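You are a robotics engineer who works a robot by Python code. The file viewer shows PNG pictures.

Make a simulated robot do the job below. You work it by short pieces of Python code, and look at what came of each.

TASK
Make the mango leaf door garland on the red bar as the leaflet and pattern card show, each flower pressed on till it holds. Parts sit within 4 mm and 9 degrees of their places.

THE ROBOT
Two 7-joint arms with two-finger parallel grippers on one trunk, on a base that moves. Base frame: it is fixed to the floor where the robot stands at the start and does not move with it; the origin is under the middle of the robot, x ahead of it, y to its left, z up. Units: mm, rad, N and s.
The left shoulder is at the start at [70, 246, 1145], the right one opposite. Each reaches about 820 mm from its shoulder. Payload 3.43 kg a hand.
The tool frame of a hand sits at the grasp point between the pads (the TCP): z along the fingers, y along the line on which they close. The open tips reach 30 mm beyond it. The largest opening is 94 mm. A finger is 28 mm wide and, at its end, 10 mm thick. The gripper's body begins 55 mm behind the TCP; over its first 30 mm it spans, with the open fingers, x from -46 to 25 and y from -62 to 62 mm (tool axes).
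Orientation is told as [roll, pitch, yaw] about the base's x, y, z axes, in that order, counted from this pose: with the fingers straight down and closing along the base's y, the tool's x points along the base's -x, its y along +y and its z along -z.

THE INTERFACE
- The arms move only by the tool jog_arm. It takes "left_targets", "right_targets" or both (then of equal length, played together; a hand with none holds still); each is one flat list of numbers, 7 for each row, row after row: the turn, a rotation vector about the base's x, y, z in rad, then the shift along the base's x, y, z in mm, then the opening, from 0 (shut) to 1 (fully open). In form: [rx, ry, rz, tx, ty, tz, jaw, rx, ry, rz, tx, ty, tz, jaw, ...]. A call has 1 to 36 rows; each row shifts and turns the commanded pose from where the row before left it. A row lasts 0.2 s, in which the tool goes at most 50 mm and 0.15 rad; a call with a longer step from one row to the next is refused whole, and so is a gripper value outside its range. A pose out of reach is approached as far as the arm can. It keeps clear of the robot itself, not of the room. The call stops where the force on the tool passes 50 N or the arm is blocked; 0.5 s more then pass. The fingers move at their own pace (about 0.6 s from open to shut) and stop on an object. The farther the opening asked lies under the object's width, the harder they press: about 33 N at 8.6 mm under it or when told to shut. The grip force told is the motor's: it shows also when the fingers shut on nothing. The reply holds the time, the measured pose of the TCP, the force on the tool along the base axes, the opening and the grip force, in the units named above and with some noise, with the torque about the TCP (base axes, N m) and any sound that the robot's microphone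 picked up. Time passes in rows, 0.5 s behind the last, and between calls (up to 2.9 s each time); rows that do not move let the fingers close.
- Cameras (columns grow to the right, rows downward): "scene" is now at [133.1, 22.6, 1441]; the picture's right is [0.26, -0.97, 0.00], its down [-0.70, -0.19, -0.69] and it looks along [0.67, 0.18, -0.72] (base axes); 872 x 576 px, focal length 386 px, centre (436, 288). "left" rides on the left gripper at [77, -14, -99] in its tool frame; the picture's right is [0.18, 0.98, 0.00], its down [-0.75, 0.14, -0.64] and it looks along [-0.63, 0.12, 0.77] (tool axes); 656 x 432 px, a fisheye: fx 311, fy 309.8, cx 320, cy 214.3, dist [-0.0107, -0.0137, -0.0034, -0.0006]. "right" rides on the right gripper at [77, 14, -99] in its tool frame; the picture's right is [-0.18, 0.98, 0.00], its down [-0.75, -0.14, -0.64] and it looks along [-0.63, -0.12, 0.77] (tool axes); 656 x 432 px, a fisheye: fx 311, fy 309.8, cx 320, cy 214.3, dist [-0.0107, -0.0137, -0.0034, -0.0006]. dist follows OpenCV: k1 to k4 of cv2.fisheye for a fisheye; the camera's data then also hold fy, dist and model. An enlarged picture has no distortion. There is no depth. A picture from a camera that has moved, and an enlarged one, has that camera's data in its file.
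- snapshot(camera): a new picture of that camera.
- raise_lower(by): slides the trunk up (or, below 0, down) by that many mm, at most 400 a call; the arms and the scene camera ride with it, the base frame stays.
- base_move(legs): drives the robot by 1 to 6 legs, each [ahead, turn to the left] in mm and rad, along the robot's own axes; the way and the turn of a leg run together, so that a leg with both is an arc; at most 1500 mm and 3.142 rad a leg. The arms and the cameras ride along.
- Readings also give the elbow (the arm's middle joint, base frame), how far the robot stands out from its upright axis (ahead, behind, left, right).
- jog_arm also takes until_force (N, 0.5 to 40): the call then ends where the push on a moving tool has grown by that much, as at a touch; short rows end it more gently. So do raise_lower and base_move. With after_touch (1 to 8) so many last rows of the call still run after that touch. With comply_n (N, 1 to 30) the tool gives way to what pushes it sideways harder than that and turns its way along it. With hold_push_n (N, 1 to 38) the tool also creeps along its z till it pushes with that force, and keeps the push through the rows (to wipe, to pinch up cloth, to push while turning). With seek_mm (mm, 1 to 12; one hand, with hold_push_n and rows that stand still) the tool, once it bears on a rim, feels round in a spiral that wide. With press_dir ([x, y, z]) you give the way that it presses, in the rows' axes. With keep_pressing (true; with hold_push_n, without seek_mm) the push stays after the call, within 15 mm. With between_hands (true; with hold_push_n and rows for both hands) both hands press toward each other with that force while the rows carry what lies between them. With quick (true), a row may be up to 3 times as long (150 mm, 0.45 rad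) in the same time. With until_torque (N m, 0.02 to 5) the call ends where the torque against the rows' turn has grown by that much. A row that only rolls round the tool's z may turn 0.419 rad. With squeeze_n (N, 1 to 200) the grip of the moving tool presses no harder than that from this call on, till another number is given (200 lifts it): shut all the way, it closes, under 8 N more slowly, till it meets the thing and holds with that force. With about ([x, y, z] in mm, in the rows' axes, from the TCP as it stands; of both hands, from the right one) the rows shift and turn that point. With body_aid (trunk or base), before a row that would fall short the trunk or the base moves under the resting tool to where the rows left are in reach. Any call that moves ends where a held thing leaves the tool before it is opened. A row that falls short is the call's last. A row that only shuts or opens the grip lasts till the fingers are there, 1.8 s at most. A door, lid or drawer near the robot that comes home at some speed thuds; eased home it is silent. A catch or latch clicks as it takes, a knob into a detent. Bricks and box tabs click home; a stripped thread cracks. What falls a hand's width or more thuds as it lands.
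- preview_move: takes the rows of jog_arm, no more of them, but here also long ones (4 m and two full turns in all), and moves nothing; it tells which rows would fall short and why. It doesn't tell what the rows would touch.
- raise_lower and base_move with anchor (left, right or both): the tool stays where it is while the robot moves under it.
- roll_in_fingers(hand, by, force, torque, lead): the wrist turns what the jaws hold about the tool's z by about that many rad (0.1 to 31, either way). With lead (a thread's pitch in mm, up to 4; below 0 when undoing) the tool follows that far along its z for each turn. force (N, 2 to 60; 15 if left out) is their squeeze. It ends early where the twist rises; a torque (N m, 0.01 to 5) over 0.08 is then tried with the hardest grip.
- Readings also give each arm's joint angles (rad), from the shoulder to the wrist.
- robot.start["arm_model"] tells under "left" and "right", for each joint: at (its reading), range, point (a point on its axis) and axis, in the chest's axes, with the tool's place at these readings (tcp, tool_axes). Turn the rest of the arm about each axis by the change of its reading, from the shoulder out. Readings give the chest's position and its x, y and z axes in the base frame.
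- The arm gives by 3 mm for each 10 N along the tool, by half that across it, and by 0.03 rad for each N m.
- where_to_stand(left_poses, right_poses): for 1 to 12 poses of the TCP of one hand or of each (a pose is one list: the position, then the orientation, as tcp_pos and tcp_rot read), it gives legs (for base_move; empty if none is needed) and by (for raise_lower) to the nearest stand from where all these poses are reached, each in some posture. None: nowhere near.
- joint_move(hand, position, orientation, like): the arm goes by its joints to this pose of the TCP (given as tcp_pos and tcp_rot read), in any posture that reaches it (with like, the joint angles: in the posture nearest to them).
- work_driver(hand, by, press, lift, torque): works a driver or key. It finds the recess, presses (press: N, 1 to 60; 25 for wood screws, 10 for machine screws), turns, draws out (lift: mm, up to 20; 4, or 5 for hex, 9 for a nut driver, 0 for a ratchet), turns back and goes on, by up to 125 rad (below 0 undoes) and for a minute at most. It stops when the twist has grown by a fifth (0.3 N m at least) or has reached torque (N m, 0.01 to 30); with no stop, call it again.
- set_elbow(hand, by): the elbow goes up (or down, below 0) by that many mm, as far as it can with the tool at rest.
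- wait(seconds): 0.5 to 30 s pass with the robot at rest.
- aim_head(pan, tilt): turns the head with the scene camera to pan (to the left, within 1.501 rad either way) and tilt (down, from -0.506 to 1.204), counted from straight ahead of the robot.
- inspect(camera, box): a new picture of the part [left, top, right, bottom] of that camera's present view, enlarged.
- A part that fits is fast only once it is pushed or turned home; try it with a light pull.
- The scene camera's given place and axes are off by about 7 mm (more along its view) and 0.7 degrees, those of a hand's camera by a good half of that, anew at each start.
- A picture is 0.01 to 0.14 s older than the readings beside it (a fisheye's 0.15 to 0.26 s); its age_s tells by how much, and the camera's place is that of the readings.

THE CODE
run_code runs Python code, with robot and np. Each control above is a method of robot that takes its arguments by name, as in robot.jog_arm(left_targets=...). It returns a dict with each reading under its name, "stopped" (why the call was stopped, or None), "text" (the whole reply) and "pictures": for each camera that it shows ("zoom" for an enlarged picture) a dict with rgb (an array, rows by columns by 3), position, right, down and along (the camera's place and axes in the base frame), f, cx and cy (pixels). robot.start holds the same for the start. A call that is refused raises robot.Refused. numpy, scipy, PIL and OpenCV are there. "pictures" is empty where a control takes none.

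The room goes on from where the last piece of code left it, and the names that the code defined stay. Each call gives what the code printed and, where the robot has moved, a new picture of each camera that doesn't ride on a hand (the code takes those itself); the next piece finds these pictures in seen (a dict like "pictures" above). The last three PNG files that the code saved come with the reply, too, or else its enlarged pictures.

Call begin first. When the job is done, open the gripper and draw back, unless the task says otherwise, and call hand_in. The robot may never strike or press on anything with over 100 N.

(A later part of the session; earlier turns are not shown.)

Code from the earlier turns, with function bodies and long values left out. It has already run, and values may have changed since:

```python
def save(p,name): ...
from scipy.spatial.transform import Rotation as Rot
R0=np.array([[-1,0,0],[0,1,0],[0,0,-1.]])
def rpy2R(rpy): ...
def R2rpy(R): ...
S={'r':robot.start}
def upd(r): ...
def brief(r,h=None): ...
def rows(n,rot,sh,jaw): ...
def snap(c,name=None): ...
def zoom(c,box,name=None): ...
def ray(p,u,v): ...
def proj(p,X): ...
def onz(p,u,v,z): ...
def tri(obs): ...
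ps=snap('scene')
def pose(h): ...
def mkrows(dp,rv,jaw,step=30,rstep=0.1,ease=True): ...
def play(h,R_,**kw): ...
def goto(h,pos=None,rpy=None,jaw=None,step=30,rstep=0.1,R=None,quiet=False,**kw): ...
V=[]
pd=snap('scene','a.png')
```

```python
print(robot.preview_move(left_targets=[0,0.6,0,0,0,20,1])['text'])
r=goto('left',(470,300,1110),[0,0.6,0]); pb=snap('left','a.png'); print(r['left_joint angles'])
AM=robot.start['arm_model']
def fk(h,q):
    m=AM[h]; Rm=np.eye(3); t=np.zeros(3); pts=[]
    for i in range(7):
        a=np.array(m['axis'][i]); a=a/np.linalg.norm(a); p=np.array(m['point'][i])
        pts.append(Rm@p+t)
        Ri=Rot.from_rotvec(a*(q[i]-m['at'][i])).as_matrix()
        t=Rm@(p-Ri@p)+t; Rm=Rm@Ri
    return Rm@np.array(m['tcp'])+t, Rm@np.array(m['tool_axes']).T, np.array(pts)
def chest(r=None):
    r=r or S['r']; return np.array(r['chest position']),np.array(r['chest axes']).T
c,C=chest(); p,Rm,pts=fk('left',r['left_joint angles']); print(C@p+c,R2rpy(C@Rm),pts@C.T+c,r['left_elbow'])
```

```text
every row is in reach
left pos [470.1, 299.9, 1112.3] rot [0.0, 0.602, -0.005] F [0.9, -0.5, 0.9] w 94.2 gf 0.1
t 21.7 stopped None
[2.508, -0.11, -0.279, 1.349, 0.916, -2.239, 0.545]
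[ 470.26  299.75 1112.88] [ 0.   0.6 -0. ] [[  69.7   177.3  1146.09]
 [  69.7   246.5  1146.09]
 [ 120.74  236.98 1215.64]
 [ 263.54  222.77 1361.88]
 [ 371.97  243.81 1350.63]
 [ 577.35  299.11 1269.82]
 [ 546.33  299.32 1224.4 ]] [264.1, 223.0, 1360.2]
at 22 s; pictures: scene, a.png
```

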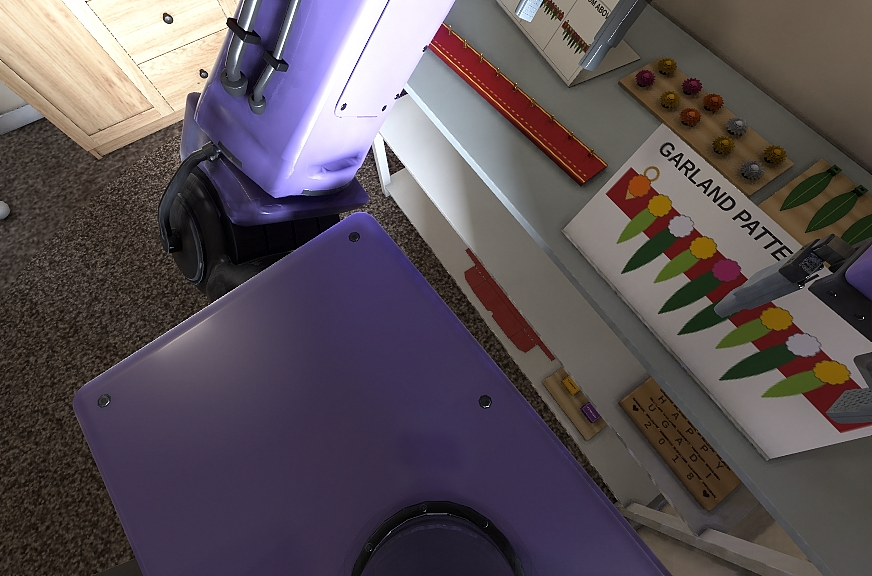

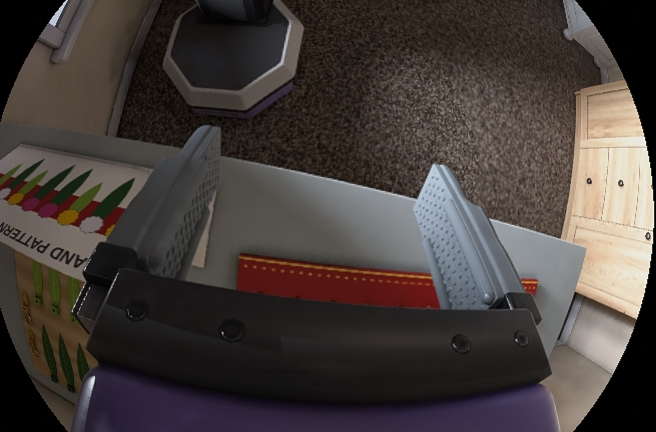

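```python
for uv in [(5,123),(110,135),(225,154),(300,171),(400,196),(586,247)]: print(uv,onz(pb,*uv,785))
for uv in [(5,219),(200,234),(400,246),(600,261),(722,268)]: print('sc',uv,onz(pd,*uv,785))
for uv in [(163,62),(188,105),(246,110),(294,78),(304,28)]: print('base',uv,onz(pb,*uv,280))
from scipy.optimize import least_squares
def ik(h,pos,R,base,zc,q0,wq=0.02):
    bx,by,th=base; C=Rot.from_euler('z',th).as_matrix(); c=np.array([bx,by,zc])
    pl_=C.T@(np.array(pos)-c); Rl=C.T@R; rg=np.array(AM[h]['range'])
    def f(q):
        p,Rm,_=fk(h,q); return np.r_[(p-pl_),200*Rot.from_matrix(Rm@Rl.T).as_rotvec(),wq*(q-q0)*10]
    s=least_squares(f,np.clip(q0,rg[:,0]+.06,rg[:,1]-.06),bounds=(rg[:,0]+.05,rg[:,1]-.05))
    p,Rm,pts=fk(h,s.x)
    return s.x,np.linalg.norm(s.fun[:6]),pts@C.T+c
q0=np.array(robot.start['left_joint angles'])
T={'dark1':(965,-56),'dark4':(955,-222),'light1':(760,-38),'light4':(750,-205),'hang1':(875,-273),'hang2':(785,-263),'fl1':(925,322),'fl2':(905,39),'peg1':(618,755),'peg5':(620,535),'peg10':(622,260)}
for base in [(120,50,-1.3),(120,330,-1.3)]:
    print(base)
    for n,xy in T.items():
        q,e,pts=ik('left',(*xy,835),R0,base,1100,q0); print(n,q,round(e,1),pts[3])
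```

```text
(5, 123) [ 398.44 -373.6   785.  ]
(110, 135) [420.84 -19.91 785.  ]
(225, 154) [433.62 187.72 785.  ]
(300, 171) [443.73 300.89 785.  ]
(400, 196) [457.39 457.84 785.  ]
(586, 247) [493.04 985.71 785.  ]
sc (5, 219) [492.88 808.59 785.  ]
sc (200, 234) [460.93 435.7  785.  ]
sc (400, 246) [436.1   65.71 785.  ]
sc (600, 261) [ 405.94 -294.11  785.  ]
sc (722, 268) [ 392.18 -509.27  785.  ]
base (163, 62) [ 106.56 -205.04  280.  ]
base (188, 105) [255.84 -73.4  280.  ]
base (246, 110) [254.62 121.83 280.  ]
base (294, 78) [127.71 253.35 280.  ]
base (304, 28) [-63.85 254.34 280.  ]
(120, 50, -1.3)
dark1 [ 2.02  0.95 -0.7   0.75  0.72 -1.32  0.43] 0.0 [ 653.04  -27.67 1145.96]
dark4 [ 1.53  0.82 -0.41  0.19  0.92 -1.59  0.87] 12.2 [ 637.74  -73.82 1065.65]
light1 [ 2.46  0.41 -0.99  1.95  0.87 -0.7  -0.12] 0.0 [ 555.87  -81.99 1287.96]
light4 [ 2.24  0.2  -0.73  1.7   0.92 -0.86  0.35] 0.0 [ 511.63 -156.08 1256.39]
hang1 [ 1.88  0.53 -0.59  0.8   0.83 -1.31  0.78] 0.0 [ 594.5  -137.08 1149.91]
hang2 [ 2.11  0.25 -0.68  1.38  0.89 -1.02  0.57] 0.0 [ 530.04 -166.66 1221.14]
fl1 [ 2.12  1.51 -1.56  0.53  1.52 -1.58 -0.21] 0.0 [ 653.08  137.02 1092.68]
fl2 [ 2.39  0.84 -1.08  1.29  0.74 -1.03  0.04] 0.0 [ 634.95  -13.12 1217.62]
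peg1 [ 1.78  2.46 -2.14  0.19 -1.49  1.41  1.41] 91.3 [ 469.58  321.84 1065.15]
peg5 [ 1.64  1.77 -1.43  1.2  -2.13  1.64  0.99] 0.0 [ 620.79  205.47 1089.81]
peg10 [ 2.92  0.7  -1.96  2.22  1.16 -0.65 -1.35] 0.0 [ 585.93   71.2  1300.32]
(120, 330, -1.3)
dark1 [ 1.54  0.68 -0.44  0.19  0.87 -1.39  0.93] 59.1 [ 617.94  170.52 1065.91]
dark4 [ 1.52  0.48 -0.57  0.19  0.93 -1.12  1.  ] 131.0 [ 585.19  129.56 1063.68]
light1 [ 2.05  0.18 -0.63  1.28  0.9  -1.07  0.73] 0.0 [ 512.78   95.75 1208.71]
light4 [ 1.54  0.28 -0.57  0.19  1.06 -1.56  1.37] 21.2 [ 541.83   91.86 1065.85]
hang1 [ 1.52  0.36 -0.65  0.19  1.03 -1.18  1.13] 117.6 [ 560.34  106.24 1064.22]
hang2 [ 1.53  0.27 -0.62  0.19  1.03 -1.35  1.29] 70.7 [ 540.3    90.82 1065.7 ]
fl1 [ 2.36  0.91 -1.05  1.17  0.72 -1.09  0.09] 0.0 [ 643.45  276.58 1202.25]
fl2 [ 1.84  0.64 -0.57  0.69  0.82 -1.36  0.75] 0.0 [ 613.78  164.56 1135.38]
peg1 [ 1.76  1.55 -1.55  1.51 -2.07  1.62  0.9 ] 0.0 [ 649.37  428.04 1095.04]
peg5 [ 2.92  0.69 -1.95  2.24  1.16 -0.63 -1.35] 0.0 [ 583.79  349.74 1302.7 ]
peg10 [ 2.71  0.28 -0.96  2.46  0.85 -0.33 -0.33] 0.5 [ 509.68  232.09 1339.93]
at 22 s; pictures: none, as the robot has not moved
```

```python
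r=goto('left',(400,330,1160),[0,0,0])
r=upd(robot.base_move(legs=[[0,1.35]])); brief(r); print(r['robot x, y, heading'],r['chest position'],r['stands out'])
r=upd(robot.aim_head(pan=1.5,tilt=0.6)); snap('scene','a.png')
r=upd(robot.aim_head(pan=0.0,tilt=0.8)); 
```

```text
left pos [400.3, 329.7, 1159.8] rot [-0.003, -0.002, -0.002] F [0.6, 0.6, -0.3] w 94.2 gf 0.1
t 25.5 stopped None
left pos [-200.2, 477.5, 1157.9] rot [-0.002, -0.003, 1.286] F [0.2, 0.0, 1.2] w 94.2 gf 0.0
right pos [169.7, 307.9, 1122.2] rot [0.002, 0.0, 1.289] F [-1.0, -0.4, -0.8] w 93.9 gf 0.1
t 33.2 stopped stopped in leg 1: the robot was blocked (the scanner: something stands in an arm's way); the commanded pose is now the measured one
[-2.5, 0.5, 1.279] [-0.0, 0.0, 1145.8] [451.0, 272.0, 586.0, 443.0]
at 37 s; pictures: scene, a.png
```

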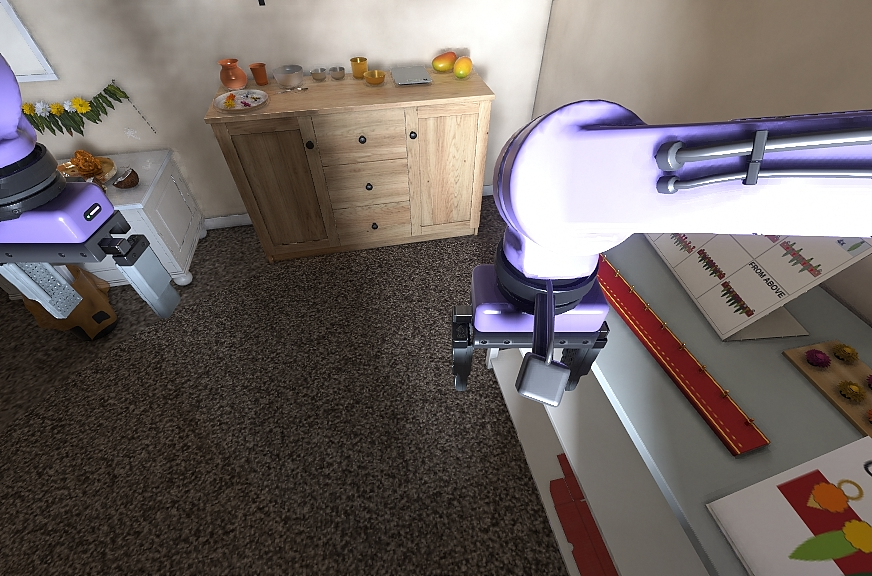

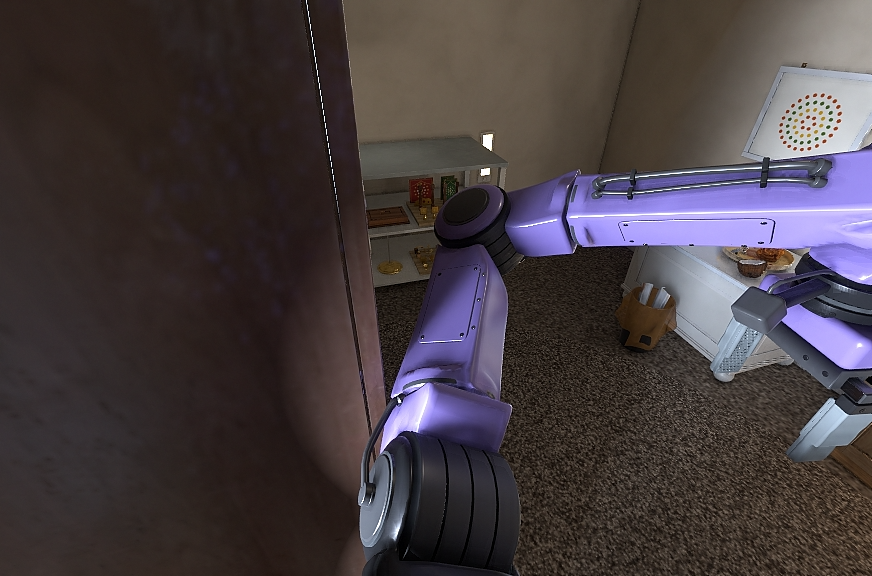

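```python
print(S['r']['text'])
r=upd(robot.aim_head(pan=1.5,tilt=1.1)); pa=snap('scene','a.png')
r=upd(robot.aim_head(pan=1.5,tilt=-0.1)); pa2=snap('scene','b.png')
r=upd(robot.aim_head(pan=-1.5,tilt=0.7))
```

```text
time: 36.6
left_tcp_pos: [-200.3, 477.5, 1157.9]
left_tcp_rot: [-0.002, -0.003, 1.286]
left_force: [0.5, -0.4, 0.9]
left_moment: [0.0, 0.0, 0.02]
left_grip_width: 94.2
left_grip_force: 0.1
left_joint angles: [2.669, 1.239, 0.962, 1.969, -0.22, -2.358, 1.581]
left_elbow: [-453.7, 279.7, 1237.8]
right_tcp_pos: [169.7, 307.9, 1122.2]
right_tcp_rot: [0.0, 0.0, 1.289]
right_force: [0.9, -0.3, -0.2]
right_moment: [-0.05, -0.01, -0.01]
right_grip_width: 93.9
right_grip_force: 0.0
right_joint angles: [2.702, 0.525, 1.014, 2.103, -0.213, -1.559, 1.616]
right_elbow: [411.1, 81.5, 1376.1]
trunk travel left (down, up): [-725.0, 115.0]
robot x, y, heading: [-2.5, 0.5, 1.279]
stands out: [451.0, 272.0, 586.0, 443.0]
chest position: [-0.0, 0.0, 1145.8]
chest axes: [[0.2877, 0.9577, -0.0001], [-0.9577, 0.2877, -0.0001], [-0.0001, 0.0001, 1.0]]
head pan, tilt: [0.0, 0.799]
stops so far: 2
at 43 s; pictures: scene, a.png, b.png
```

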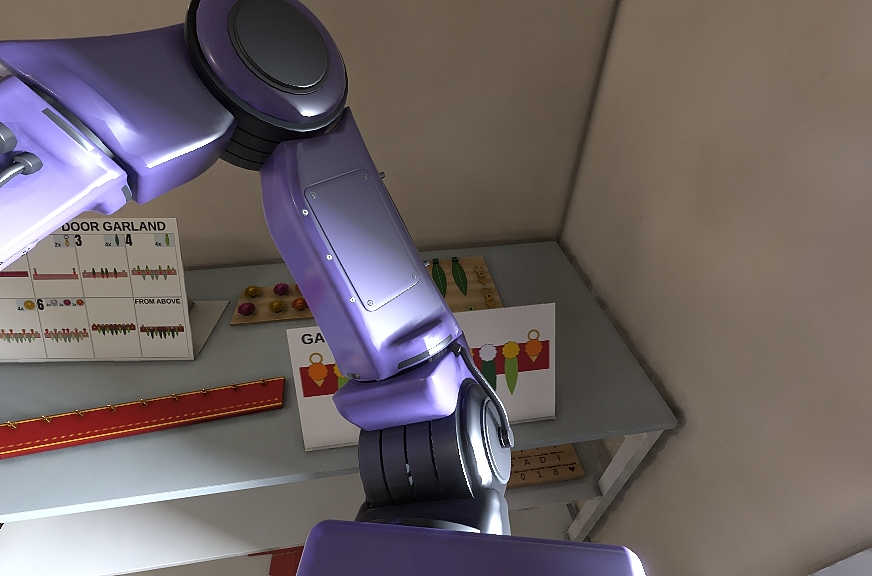

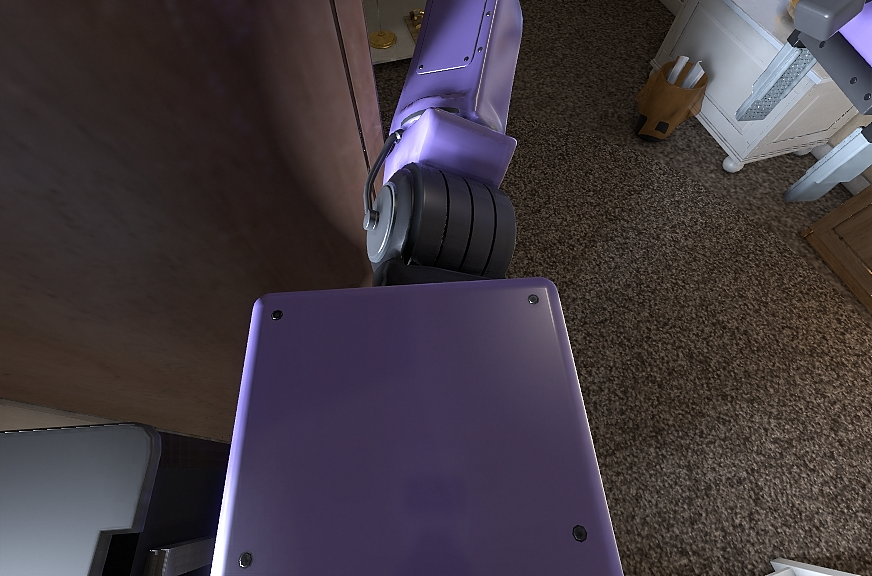

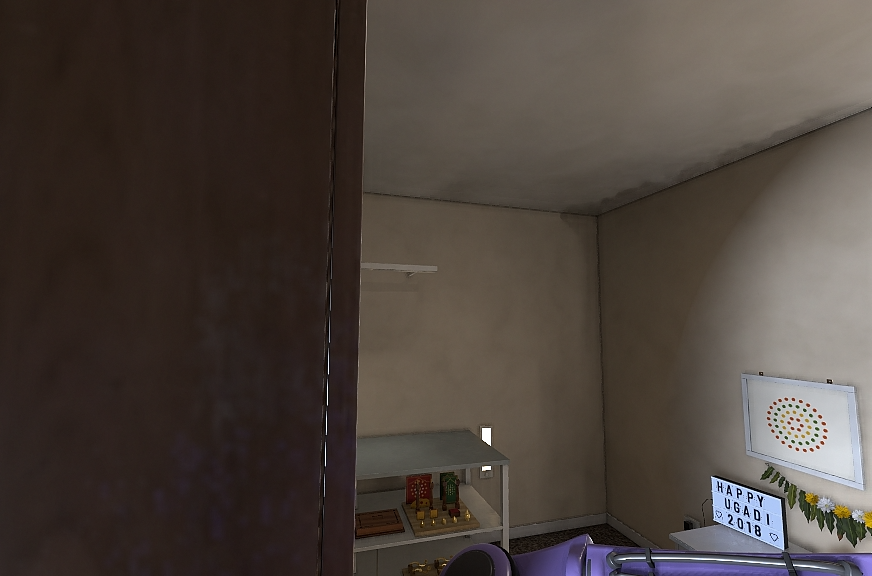

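```python
al=-0.069
ex=np.array([np.cos(al),np.sin(al),0]); ey=np.array([-np.sin(al),np.cos(al),0])
def room(P): return np.array([np.dot(P,ex),np.dot(P,ey),P[2]])
print('table FR',room(np.array([392,-509,785])), 'FL',room(np.array([493,985,785])))
for uv in [(10,402),(100,418),(220,440)]:
    o,d=ray(pa,*uv); t=(-490-o@ey)/(d@ey); print(room(o+t*d))
for p_,uv in [(pa,(365,30)),(pa,(383,150)),(pa2,(365,50)),(pa2,(355,550))]:
    o,d=ray(p_,*uv); 
    print([room(o+d*(xx-o@ex)/(d@ex)) for xx in (-350,-400,-450)])
print(room(np.array([-453.7, 279.7, 1237.8])))
```

```text
table FR [ 426.16 -480.76  785.  ] FL [ 423.92 1016.65  785.  ]
[-334.95 -490.    845.4 ]
[-337.46 -490.    677.81]
[-342.19 -490.    235.42]
[array([-350.  ,  105.38, 1252.77]), array([-400.  ,  111.58, 1224.94]), array([-450.  ,  117.79, 1197.11])]
[array([-350.  ,  104.63, 1139.81]), array([-400.  ,  110.71, 1092.96]), array([-450.  ,  116.79, 1046.12])]
[array([-350.  ,  103.44, 1731.85]), array([-400.  ,  108.42, 1769.48]), array([-450. ,  113.4, 1807.1])]
[array([-350.  ,  103.26, 1384.64]), array([-400.  ,  108.21, 1357.9 ]), array([-450.  ,  113.16, 1331.16])]
[-471.9   247.75 1237.8 ]
at 43 s; pictures: none, as the robot has not moved
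```

```python
def bpose():
    c,C=chest(); return np.array([c@ex,c@ey,np.arctan2(C[1,0],C[0,0])-al])
def bm(legs,**kw):
    r=upd(robot.base_move(legs=[[float(a),float(b)] for a,b in legs],**kw)); print('base',bpose(),r['robot x, y, heading'],r['stands out'],r['stopped']); return r
r=bm([[520,0]])
print(r['left_elbow'],r['left_joint angles'])
r=upd(robot.aim_head(pan=-0.9,tilt=1.0))
```

```text
base [115.76 504.98   1.35] [150.5, 497.0, 1.274] [453.0, 272.0, 586.0, 443.0] None
[-301.4, 777.0, 1241.3] [2.669, 1.239, 0.962, 1.969, -0.22, -2.358, 1.581]
at 48 s; pictures: scene
```

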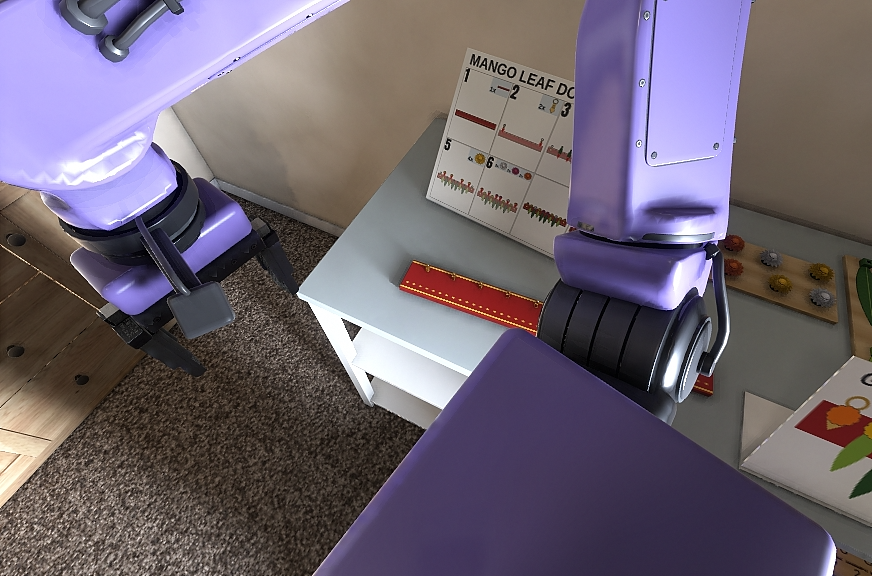

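```python
r=upd(robot.set_elbow(hand='left',by=200)); print(r['left_elbow'],r['left_joint angles'],r['stands out'],r['stopped'])
b=bpose(); r=bm([[0,np.pi/2-b[2]]])
print(room(np.array(r['left_tcp_pos'])),room(np.array(r['left_elbow'])),room(np.array(r['right_tcp_pos'])),room(np.array(r['right_elbow'])))
snap('right','a.png'); snap('left','b.png')
```

```text
[-293.4, 754.0, 1277.5] [2.951, 1.131, 0.618, 1.967, -0.251, -2.166, 1.391] [451.0, 272.0, 579.0, 443.0] None
base [113.46 504.92   1.57] [148.5, 491.4, 1.505] [451.0, 272.0, 580.0, 442.0] None
[-216.22  903.74 1159.5 ] [-388.23  623.82 1276.7 ] [ 186.89  847.8  1121.3 ] [ 486.    701.38 1377.7 ]
at 51 s; pictures: scene, a.png, b.png
```

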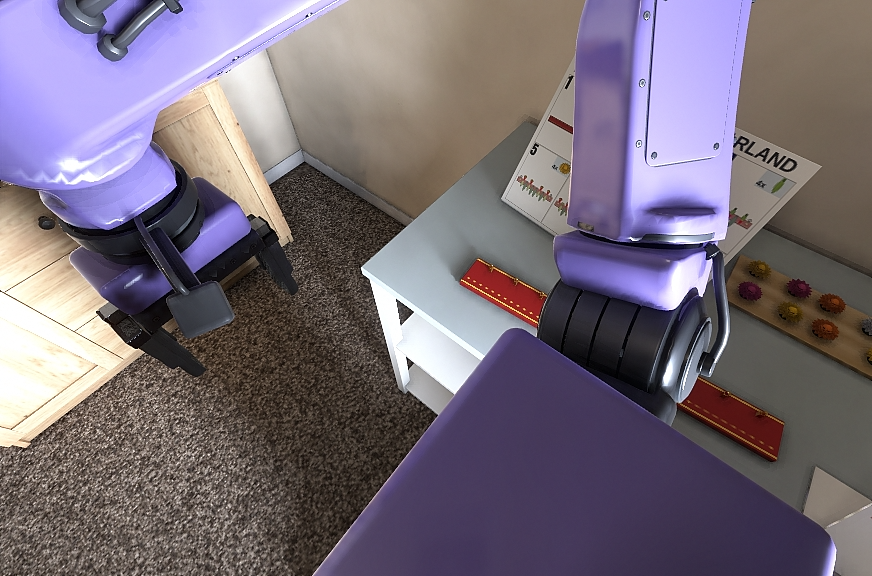

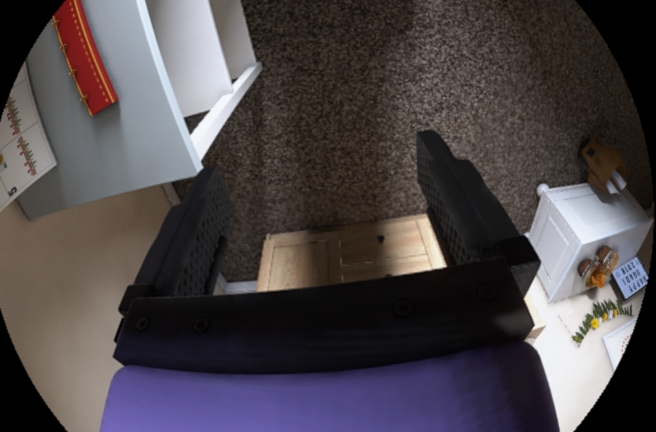

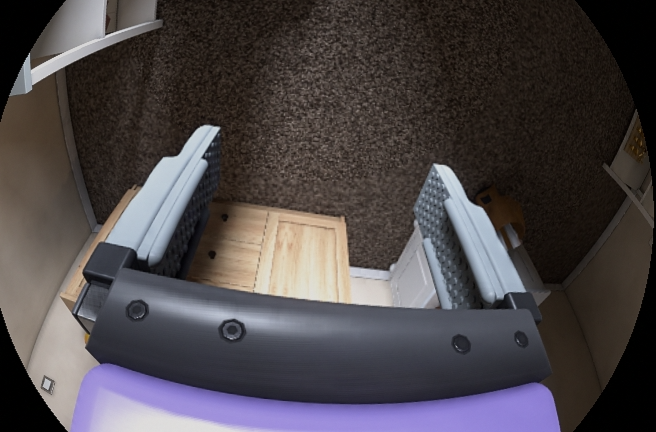

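```python
Rr=Rot.from_euler('z',al).as_matrix()   # room -> base
def B(P): return Rr@np.array(P,float)
def RY(yaw=0,pitch=0,roll=0): return Rr@rpy2R([roll,pitch,yaw])
for q in [[0.9,0.0,-0.3,1.3,0,0,0],[0.5,0.0,-0.4,1.5,0,0,0],[2.78,-0.12,-0.49,1.77,0.67,-1.31,-0.2],[2.3,-0.1,-0.49,1.4,0.67,-1.31,-0.2]]:
    p,Rm,pts=fk('left',q); print(q,p,pts[3],pts[5],Rm[:,2],Rm[:,0])
qr=np.array([2.5,0.9,1.0,1.2,-0.7,-1.1,0.0])
TT={'dark1':(967,11),'dark4':(968,-156),'light1':(760,14),'light4':(762,-153),'hang1':(892,-212),'hang2':(801,-208),'fl1':(905,385),'fl2':(903,100),'fl3':(845,385),'fl4':(840,100),'peg1':(565,800),'peg5':(575,575),'peg10':(603,302)}
for by_,names in [(-180,['dark1','dark4','light1','light4','hang1','hang2']),(200,['fl1','fl2','fl3','fl4','peg1','peg5','peg10']),(0,['fl1','fl2','fl3','fl4','peg5','peg10'])]:
    bb=B((140,by_,0)); print(by_)
    for n in names:
        q,e,pts=ik('right',B((*TT[n],835)),RY(),(bb[0],bb[1],np.pi/2+al),1145,qr); print(n,q,round(e,1),room(pts[3]))
```

```text
[0.9, 0.0, -0.3, 1.3, 0, 0, 0] [ 116.05  402.03 -679.25] [ 279.12  254.95 -202.  ] [ 184.98  347.93 -510.66] [-0.36  0.28 -0.89] [-0.91  0.08  0.4 ]
[0.5, 0.0, -0.4, 1.5, 0, 0, 0] [-204.41  460.72 -555.68] [ 184.79  257.74 -267.03] [ -57.64  386.93 -460.21] [-0.77  0.39 -0.5 ] [-0.54  0.03  0.84]
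[2.78, -0.12, -0.49, 1.77, 0.67, -1.31, -0.2] [466.95 385.87 -49.71] [196.59 225.34 261.28] [465.66 385.79 140.29] [ 0.01  0.   -1.  ] [-1.   -0.   -0.01]
[2.3, -0.1, -0.49, 1.4, 0.67, -1.31, -0.2] [ 542.55  396.34 -159.62] [303.15 231.13 173.5 ] [569.24 374.6   27.23] [-0.14  0.11 -0.98] [-0.98  0.11  0.15]
-180
dark1 [ 1.95  1.74  0.81  0.72 -0.88 -1.51  0.98] 0.0 [ 675.34 -128.26 1115.9 ]
dark4 [ 1.61  2.05  1.09  0.83 -0.84 -1.46  0.71] 0.0 [ 654.89 -220.85 1127.38]
light1 [ 1.55  2.26  1.23  1.91 -1.26 -1.46  1.65] 0.0 [ 627.58 -272.76 1138.86]
light4 [ 0.91  2.52  1.22  1.97 -1.   -0.83  0.97] 0.0 [ 578.62 -288.13 1271.67]
hang1 [ 1.33  2.38  1.15  1.32 -0.87 -1.25  0.73] 0.0 [ 606.2  -297.74 1178.93]
hang2 [ 0.96  2.52  1.13  1.77 -0.85 -0.88  0.72] 0.0 [ 577.82 -296.98 1259.54]
200
fl1 [ 1.7   2.    1.16  1.23 -1.08 -1.52  1.24] 0.0 [ 660.62  175.66 1120.81]
fl2 [ 1.35  2.39  1.07  1.15 -0.76 -1.26  0.51] 0.0 [ 602.91   77.65 1173.91]
fl3 [ 1.6   2.14  1.23  1.55 -1.15 -1.48  1.41] 0.0 [ 644.99  137.2  1131.38]
fl4 [ 1.1   2.52  1.04  1.49 -0.72 -1.    0.49] 0.0 [ 576.74   67.2  1230.8 ]
peg1 [ 1.9   0.58  0.35  1.03 -0.34 -1.12  1.84] 0.0 [ 536.19  513.69 1198.01]
peg5 [ 2.03  1.68  0.78  2.04 -1.32 -1.54  2.43] 0.0 [ 676.42  269.82 1121.58]
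peg10 [ 0.83  2.52  1.31  2.46 -1.47 -0.78  1.67] 13.2 [ 579.27  104.25 1286.61]
0
fl1 [ 1.62  1.2   0.65  0.51 -0.35 -1.42  1.12] 0.0 [ 649.94  191.89 1126.88]
fl2 [ 1.52  2.18  1.22  1.31 -1.03 -1.42  1.08] 0.0 [ 640.04  -72.66 1142.33]
fl3 [ 2.25  1.41  0.32  1.06 -0.79 -1.33  1.43] 0.0 [ 670.74  130.44 1157.5 ]
fl4 [ 1.43  2.33  1.25  1.64 -1.11 -1.35  1.23] 0.0 [ 615.43 -108.8  1161.73]
peg5 [ 2.    0.61  0.24  1.18 -0.34 -1.03  1.8 ] 0.0 [ 545.4   302.25 1218.58]
peg10 [ 1.77  1.98  1.03  2.2  -1.38 -1.59  2.31] 0.0 [ 662.08  -16.98 1111.63]
at 51 s; pictures: none, as the robot has not moved
```

```python
def ikup(h,pos,R,base,zc,q0,w=0.01,marg=0.15):
    bx,by,th=base; C=Rot.from_euler('z',th).as_matrix(); c=np.array([bx,by,zc])
    pl_=C.T@(np.array(pos)-c); Rl=C.T@R; rg=np.array(AM[h]['range'])
    def f(q):
        p,Rm,pts=fk(h,q); return np.r_[(p-pl_),200*Rot.from_matrix(Rm@Rl.T).as_rotvec(),w*(300-pts[3][2])]
    s=least_squares(f,np.clip(q0,rg[:,0]+marg+.01,rg[:,1]-marg-.01),bounds=(rg[:,0]+marg,rg[:,1]-marg))
    p,Rm,pts=fk(h,s.x)
    return s.x,np.linalg.norm(s.fun[:6]),pts@C.T+c
for by_,names in [(-180,['dark1','dark4','light1','light4','hang1','hang2']),(200,['fl1','fl2','fl3','fl4','peg1','peg5','peg10']),(0,['fl1','fl2','fl3','fl4','peg5','peg10'])]:
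    bb=B((140,by_,0)); print(by_)
    for n in names:
        q,e,pts=ikup('right',B((*TT[n],835)),RY(),(bb[0],bb[1],np.pi/2+al),1145,np.array([2.6,1.0,-0.8,1.2,-0.3,-1.1,1.0])); print(n,q,round(e,1),room(pts[3]))
for q in [[2.4,-0.1,0,1.6,0,-0.9,0],[2.3,-0.1,0.0,1.7,0,-0.6,0]]:
    p,Rm,pts=fk('left',q); print(q,p,pts[3],pts[5],Rm[:,2],Rm[:,0])
```

```text
-180
dark1 [ 2.32  1.29 -0.73  0.72  0.34 -1.22  0.54] 0.1 [ 670.23  -50.89 1169.53]
dark4 [ 2.82  1.35 -1.59  0.83  0.73 -1.19  0.09] 0.1 [ 675.15  -99.28 1179.29]
light1 [ 2.81  0.77 -1.12  1.91  0.12 -0.48  0.44] 0.0 [ 607.28  -36.72 1319.72]
light4 [ 2.82  0.82 -1.58  1.97  0.92 -0.56 -0.58] 0.0 [ 618.17  -54.26 1311.92]
hang1 [ 2.82  1.15 -1.74  1.32  0.93 -0.96 -0.32] 0.0 [ 662.18  -85.34 1234.53]
hang2 [ 2.82  0.95 -1.72  1.77  1.01 -0.73 -0.62] 0.0 [ 638.8   -68.24 1283.69]
200
fl1 [ 2.71  1.08 -1.09  1.23  0.24 -0.91  0.46] 0.0 [ 654.42  329.39 1241.5 ]
fl2 [ 2.82  1.3  -1.96  1.15  1.2  -1.15 -0.42] 0.0 [ 672.87  275.   1195.86]
fl3 [ 2.79  0.94 -1.15  1.55  0.18 -0.71  0.43] 0.0 [ 635.42  332.41 1282.02]
fl4 [ 2.82  1.15 -1.92  1.49  1.19 -0.97 -0.65] 0.0 [ 661.79  290.06 1236.87]
peg1 [ 1.93  0.31 -0.11  1.03  0.28 -1.03  1.52] 0.0 [ 476.61  537.57 1214.96]
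peg5 [ 2.45  0.38 -0.42  2.04  0.1  -0.38  1.11] 0.0 [ 503.62  459.5  1332.12]
peg10 [ 2.82  0.67 -1.29  2.36  0.8  -0.26 -0.45] 33.9 [ 588.11  344.42 1341.12]
0
fl1 [ 1.73  1.02 -0.13  0.52  0.38 -1.34  0.92] 0.1 [ 635.02  220.96 1139.19]
fl2 [ 2.82  1.07 -1.38  1.31  0.45 -0.87  0.16] 0.0 [ 654.43  111.36 1250.48]
fl3 [ 2.15  0.88 -0.47  1.06  0.27 -1.02  0.87] 0.0 [ 618.56  229.42 1218.07]
fl4 [ 2.82  0.91 -1.39  1.64  0.5  -0.68  0.01] 0.0 [ 633.59  123.9  1288.78]
peg5 [ 2.01  0.33 -0.15  1.18  0.25 -0.94  1.46] 0.0 [ 483.26  329.26 1234.65]
peg10 [ 2.57  0.46 -0.61  2.2   0.07 -0.27  0.89] 0.0 [ 531.34  225.2  1343.94]
[2.4, -0.1, 0, 1.6, 0, -0.9, 0] [ 557.26  259.59 -203.72] [286.28 217.24 192.56] [546.9  215.33 -19.24] [ 0.05  0.23 -0.97] [-0.89  0.45  0.06]
[2.3, -0.1, 0.0, 1.7, 0, -0.6, 0] [ 535.92  244.32 -276.65] [304.42 217.24 169.99] [517.89 218.69 -89.25] [ 0.1   0.13 -0.99] [-0.93  0.36 -0.04]
at 51 s; pictures: none, as the robot has not moved
```

```python
def st(h='right',r=None):
    r=r or S['r']; p,Rm=pose(h)
    print(h,'P',room(p),'rpy',np.round(R2rpy(Rr.T@Rm),3).tolist(),'F',r[h+'_force'],'w',r[h+'_grip_width'],'gf',r[h+'_grip_force'],'elb',room(np.array(r[h+'_elbow'])).round(0),'q',np.array(r[h+'_joint angles']),'t',r['time'],r['stopped'] or '')
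def curbase():
    c,C=chest(); return (c[0],c[1],np.arctan2(C[1,0],C[0,0])),c[2]
c,C=chest()
bs,zc=curbase()
Pl=C@np.array([480,230,-10])+c; Rl=Rot.from_euler('z',bs[2]).as_matrix()@R0
q,e,pts=ikup('left',Pl,Rl,bs,zc,np.array([2.7,-0.1,-0.1,1.6,0.1,-1.3,0])); print(q,e,room(pts[3]))
r=upd(robot.joint_move(hand='left',position=Pl.tolist(),orientation=R2rpy(Rl).tolist(),like=q.tolist())); st('left'); print(r['stands out'])
Pr=B((450,930,1090))
q,e,pts=ikup('right',Pr,RY(),bs,zc,np.array([2.5,0.3,-0.3,1.8,0.2,-1.0,1.5])); print(q,e,room(pts[3]))
```

```text
[ 2.82  0.47  0.43  1.74 -0.11 -1.56  0.94] 0.006929073650943404 [-253.36  683.75 1385.  ]
left P [-118.39  984.98 1132.3 ] rpy [-0.002, 0.002, 1.571] F [-0.1, -0.3, -0.3] w 94.2 gf 0.0 elb [-265.  689. 1374.] q [ 2.79  0.53  0.48  1.74 -0.16 -1.6   0.99] t 52.8 
[541.0, 272.0, 458.0, 442.0]
[ 2.82 -0.25 -0.47  1.9   0.8  -1.37  1.36] 20.53861931674201 [ 300.67  690.56 1404.22]
at 53 s; pictures: scene
```

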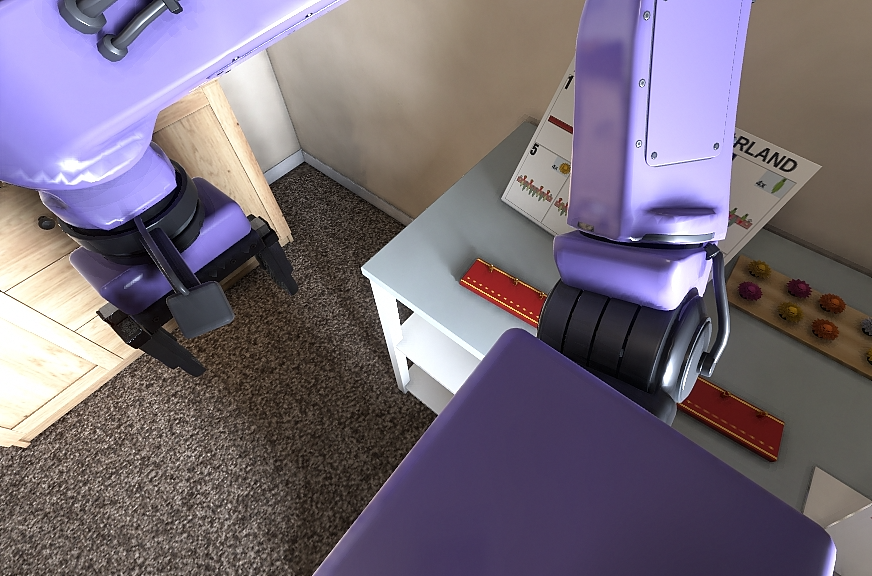

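```python
def jm_q(h,q):
    c,C=chest(); p,Rm,_=fk(h,q)
    r=upd(robot.joint_move(hand=h,position=(C@p+c).tolist(),orientation=R2rpy(C@Rm).tolist(),like=[float(x) for x in q])); st(h); print(r['stands out']); return r
jm_q('left',[2.6,-0.05,-0.2,1.65,0.25,-1.05,0.1])
def go(P=None,yaw=None,pitch=0,roll=0,jaw=None,step=30,h='right',show=True,**kw):
    r=goto(h,None if P is None else B(P),R=None if yaw is None else RY(yaw,pitch,roll),jaw=jaw,step=step,quiet=True,**kw)
    if show: st(h)
    return r
r=go((450,960,1060),yaw=0.8)
r=go((480,960,1000),yaw=0)
snap('right','a.png')
```

```text
left P [-225.7  1040.92 1025.  ] rpy [0.178, -0.033, 1.511] F [0.6, -0.5, -1.3] w 94.2 gf 0.1 elb [-125.  750. 1377.] q [ 2.6  -0.04 -0.2   1.65  0.25 -1.05  0.1 ] t 54.6 
[582.0, 272.0, 402.0, 443.0]
right P [ 451.41  959.71 1060.7 ] rpy [0.003, 0.004, 0.801] F [0.2, 0.3, -0.6] w 93.9 gf 0.1 elb [ 603.  661. 1281.] q [ 2.75  1.03  0.48  1.92 -0.56 -1.72  1.84] t 57.7 
right P [480.52 959.01 999.7 ] rpy [-0.004, -0.003, 0.001] F [0.2, -0.1, -0.6] w 93.9 gf 0.1 elb [ 601.  660. 1287.] q [ 2.77  0.99  0.25  1.93 -0.68 -1.48  2.46] t 60.8
at 61 s; pictures: scene, a.png
```

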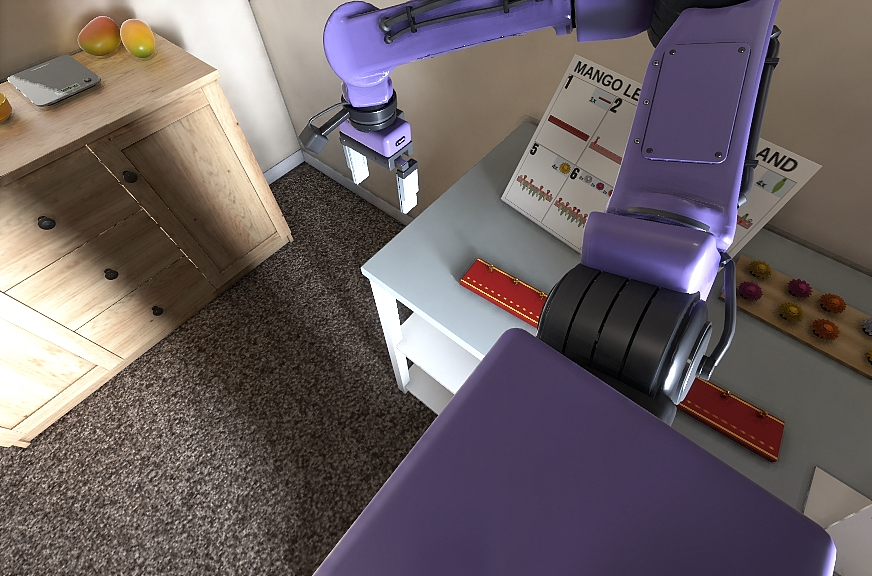

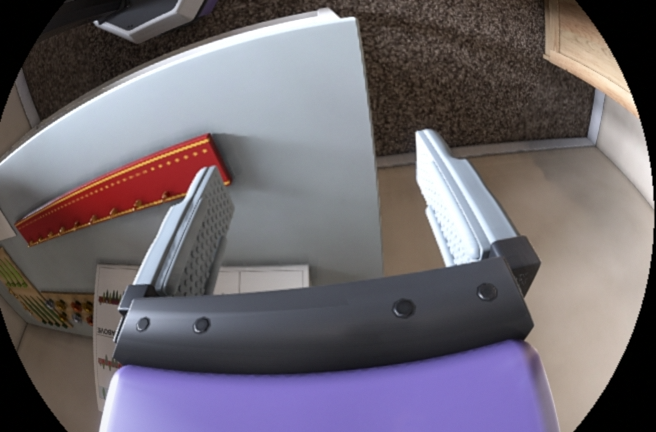

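```python
p=snap('scene')
print('top corner',room(onz(p,362,268,785)),'leg foot',room(onz(p,400,392,0)),room(onz(p,405,395,0)))
zz=zoom('scene',[350,250,480,420],'a.png')
r=go((470,900,1020),yaw=0,pitch=0.6)
pr=snap('right','b.png')
```

```text
top corner [ 436.98 1003.6   785.  ] leg foot [441.48 986.9    0.  ] [444.58 964.86   0.  ]
right P [ 468.94  900.37 1020.5 ] rpy [0.002, 0.597, -0.002] F [0.8, 0.2, -0.4] w 93.9 gf 0.1 elb [ 649.  581. 1094.] q [ 2.79  1.78  0.56  1.99 -0.46 -1.98  2.62] t 63.3
at 63 s; pictures: scene, a.png, b.png
```

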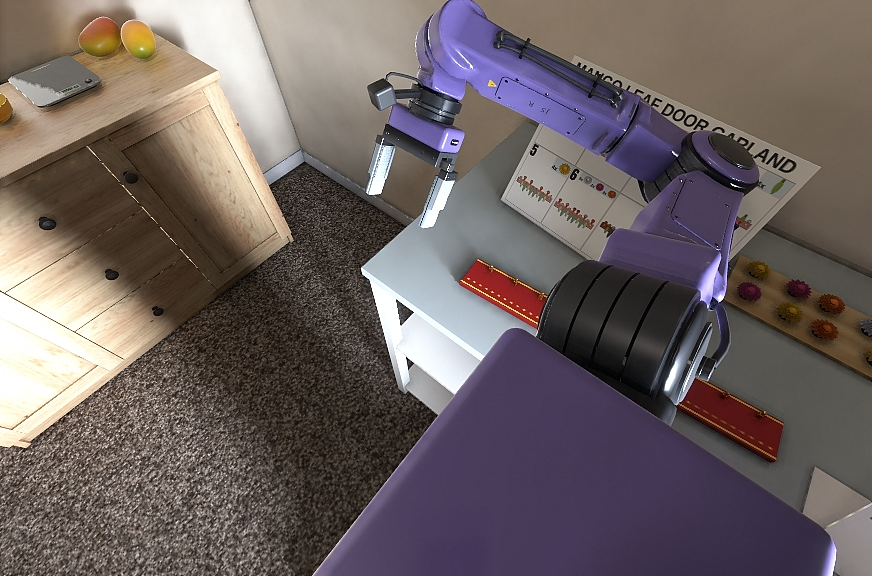

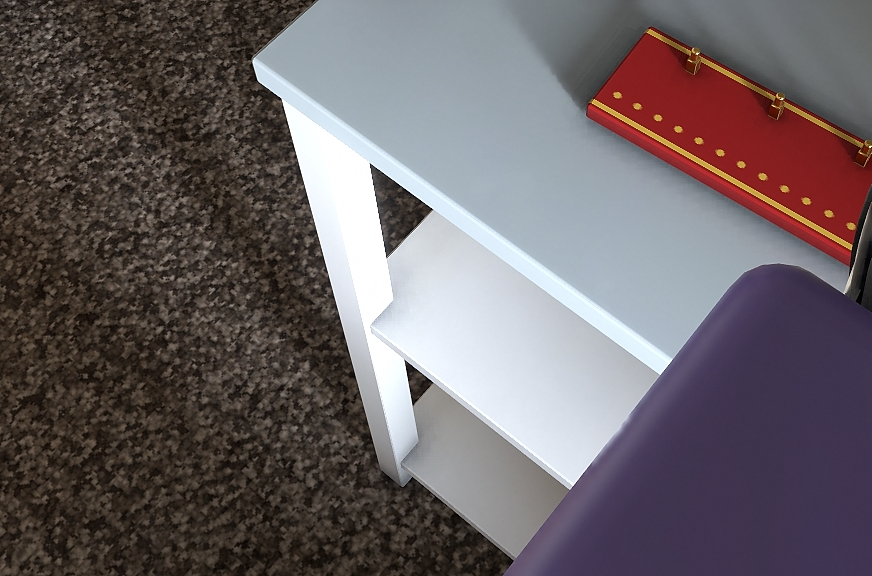

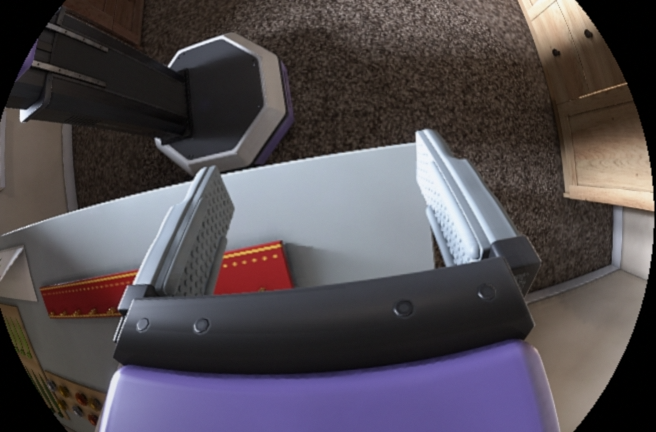

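```python
for n,a,b in [('leaf TL',(227,103),(576,55)),('leaf TR',(364,137),(822,165)),('leaf BL',(220,219),(502,198)),('corner',(82,293),(362,268)),('bar LF',(171,280),(459,279)),('bar RF',(398,331),(777,459)),('mag',(397,234),(749,288)),('yelBL',(406,220),(760,266)),('back corner',(223,191),(528,119))]:
    X,e=tri([(ps,*a),(p,*b)]); print(n,room(X),e)
for n,a,b in [('card TL',(421,269),(320,86))]:
    X,e=tri([(ps,*a),(V[1],160,205)]); print(n,room(X),e)
print(room(onz(pd,320,86,990)),room(onz(pd,638,104,990)),room(onz(pd,339,221,785)),room(onz(pd,592,238,785)))
for uv in [(5,232),(120,198),(240,169),(330,153),(410,144)]: print(room(onz(pr,*uv,785)))
for uv in [(190,168),(243,166),(283,117),(280,57),(232,34)]: print('base',room(onz(pr,*uv,280)))
```

```text
leaf TL [ 916.36  863.05 1058.07] [1.4, 1.4]
leaf TR [ 856.43  448.94 1059.48] [0.67, 0.67]
leaf BL [764.53 882.57 802.16] [0.16, 0.16]
corner [ 436.66 1000.45  790.44] [1.79, 1.79]
bar LF [531.63 828.12 799.51] [1.51, 1.51]
bar RF [563.74 264.34 805.3 ] [1.29, 1.29]
mag [844.36 385.17 816.2 ] [1.72, 1.72]
yelBL [905.16 384.33 819.78] [0.6, 0.6]
back corner [845.93 901.97 893.  ] [46.28, 46.28]
card TL [565.47 209.91 990.62] [5.32, 5.32]
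[580.86 211.91 990.  ] [ 577.81 -252.23  990.  ] [474.87 214.91 785.  ] [ 471.27 -254.73  785.  ]
[424.3   80.85 785.  ]
[426.64 578.26 785.  ]
[424.48 782.74 785.  ]
[424.66 894.53 785.  ]
[427.46 989.27 785.  ]
base [337.45 430.8  280.  ]
base [366.35 609.34 280.  ]
base [246.38 749.85 280.  ]
base [ 54.37 766.47 280.  ]
base [-75.63 622.05 280.  ]
at 63 s; pictures: none, as the robot has not moved
```

```python
def quad_pts(a,b,c_,d,n=24):
    a,b,c_,d=map(np.array,(a,b,c_,d)); s=np.linspace(0,1,n)
    return np.array([(1-u)*((1-v)*a+v*b)+u*((1-v)*d+v*c_) for u in s for v in s])
OB={'card':quad_pts((470,217,785),(470,-257,785),(582,-257,995),(582,217,995),40),
    'cardback':quad_pts((610,217,785),(610,-257,785),(582,-257,960),(582,217,960),30),
    'leaflet':quad_pts((762,885,785),(703,468,785),(856,447,1065),(916,865,1065),40)}
def armpts(h,q,bs,zc):
    C=Rot.from_euler('z',bs[2]).as_matrix(); c=np.array([bs[0],bs[1],zc])
    p,Rm,pts=fk(h,q); W=lambda x:Rr.T@(C@x+c)
    out=[]
    for a,b,ra,rb in [(pts[1],pts[2],80,70),(pts[2],pts[3],70,80),(pts[3],pts[4],80,60),(pts[4],pts[5],55,62),(pts[5],pts[6],60,55)]:
        for s in np.linspace(0,1,5): out.append((W(a+(b-a)*s),ra+(rb-ra)*s))
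    for l,rad in [((0,40,-80),45),((0,-40,-80),45),((80,14 if h=='right' else -14,-103),32),((0,0,10),20),((0,0,-30),30)]:
        out.append((W(p+Rm@np.array(l,float)),rad))
    return out,W(p)
def clear(h,q,bs,zc):
    out,tcp=armpts(h,q,bs,zc); P=np.array([o[0] for o in out]); rad=np.array([o[1] for o in out])
    d={k:float((np.linalg.norm(P[:,None]-v[None],axis=2).min(1)-rad).min()) for k,v in OB.items()}
    d['back']=float((1055-P[:,0]-rad).min()); d['side']=float((P[:,1]-rad+490).min()); d['tcpz']=float(tcp[2])
    return d
def pathclear(h,qa,qb,bs,zc,n=15):
    ds=[clear(h,qa+(qb-qa)*s,bs,zc) for s in np.linspace(0,1,n)]
    return {k:round(min(d[k] for d in ds)) for k in ds[0]}
def curq(h='right'): return np.array(S['r'][h+'_joint angles'])
def ikp(P,R,bs,zc,q0=None,h='right',w=0.02):
    # elbow-up IK that keeps away from limits
    C=Rot.from_euler('z',bs[2]).as_matrix(); c=np.array([bs[0],bs[1],zc])
    pl_=C.T@(B(P)-c); Rl=C.T@R; rg=np.array(AM[h]['range'])
    if q0 is None: q0=np.array([2.3,0.7,-0.4,1.4,0.2,-1.0,1.0])
    def f(q):
        p,Rm,pts=fk(h,q); return np.r_[(p-pl_),200*Rot.from_matrix(Rm@Rl.T).as_rotvec(),w*0.5*(300-pts[3][2]),w*150*max(0,q[0]-2.35),w*300*max(0,0.1-q[1])]
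    s=least_squares(f,np.clip(q0,rg[:,0]+.11,rg[:,1]-.11),bounds=(rg[:,0]+.1,rg[:,1]-.1))
    p,Rm,pts=fk(h,s.x)
    return s.x,float(np.linalg.norm(s.fun[:6])),room(C@pts[3]+c)
def jm(P,yaw=0,pitch=0,roll=0,dry=False,minc=25,q0=None):
    bs,zc=curbase(); R=RY(yaw,pitch,roll); q,e,el=ikp(P,R,bs,zc,q0)
    pc=pathclear('right',curq(),q,bs,zc); print('jm q',q,'e',round(e,1),'elb',el.round(0),pc)
    if dry: return
    assert e<2 and min(v for k,v in pc.items() if k!='tcpz')>minc, 'unsafe'
    r=upd(robot.joint_move(hand='right',position=B(P).tolist(),orientation=R2rpy(R).tolist(),like=q.tolist())); st(); return r
print(clear('right',curq(),*curbase()))
jm((520,1000,1000))
```

```text
{'card': 300.9525948064796, 'cardback': 312.31756587003895, 'leaflet': 131.05297713484828, 'back': 327.04921571196485, 'side': 984.9695672946874, 'tcpz': 1020.5321631386652}
jm q [ 2.59  0.08 -0.38  1.71  0.45 -1.05  1.38] e 0.0 elb [ 397.  749. 1376.] {'card': 301, 'cardback': 312, 'leaflet': 131, 'back': 324, 'side': 985, 'tcpz': 966}
right P [ 520.17 1000.34 1000.7 ] rpy [-0.004, 0.001, 0.002] F [0.7, -0.5, -1.1] w 93.9 gf 0.1 elb [ 398.  748. 1374.] q [ 2.59  0.09 -0.38  1.7   0.44 -1.06  1.39] t 66.6
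at 67 s; pictures: scene
```

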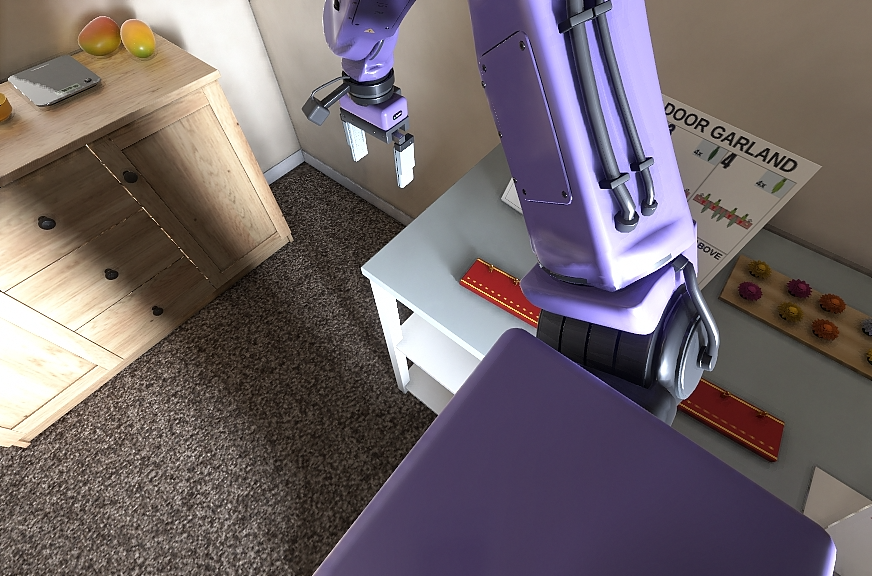

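```python
b=bpose(); a=0.11; L=(140-b[0])/np.sin(a)
r=bm([[0,np.pi/2+a-b[2]],[-L,0],[0,-a]]); st()
r=go((560,770,900),yaw=0)
pp=snap('right','a.png')
```

```text
base [130.39 368.77   1.68] [154.5, 361.7, 1.611] [582.0, 272.0, 401.0, 462.0] stopped in leg 2: the robot was blocked (the scanner: something stands in the base's way); the commanded pose is now the measured one
right P [478.46 904.74 998.8 ] rpy [-0.004, 0.002, 0.114] F [1.0, 0.5, -0.4] w 93.9 gf 0.0 elb [ 386.  643. 1376.] q [ 2.59  0.09 -0.38  1.7   0.44 -1.06  1.39] t 72.9 stopped in leg 2: the robot was blocked (the scanner: something stands in the base's way); the commanded pose is now the measured one
right P [561.25 770.03 901.  ] rpy [-0.001, 0.003, -0.002] F [-0.7, 0.4, -0.8] w 93.9 gf 0.0 elb [ 450.  624. 1374.] q [ 2.65  0.29 -0.61  2.1   0.29 -0.56  1.03] t 75.5
at 75 s; pictures: scene, a.png
```

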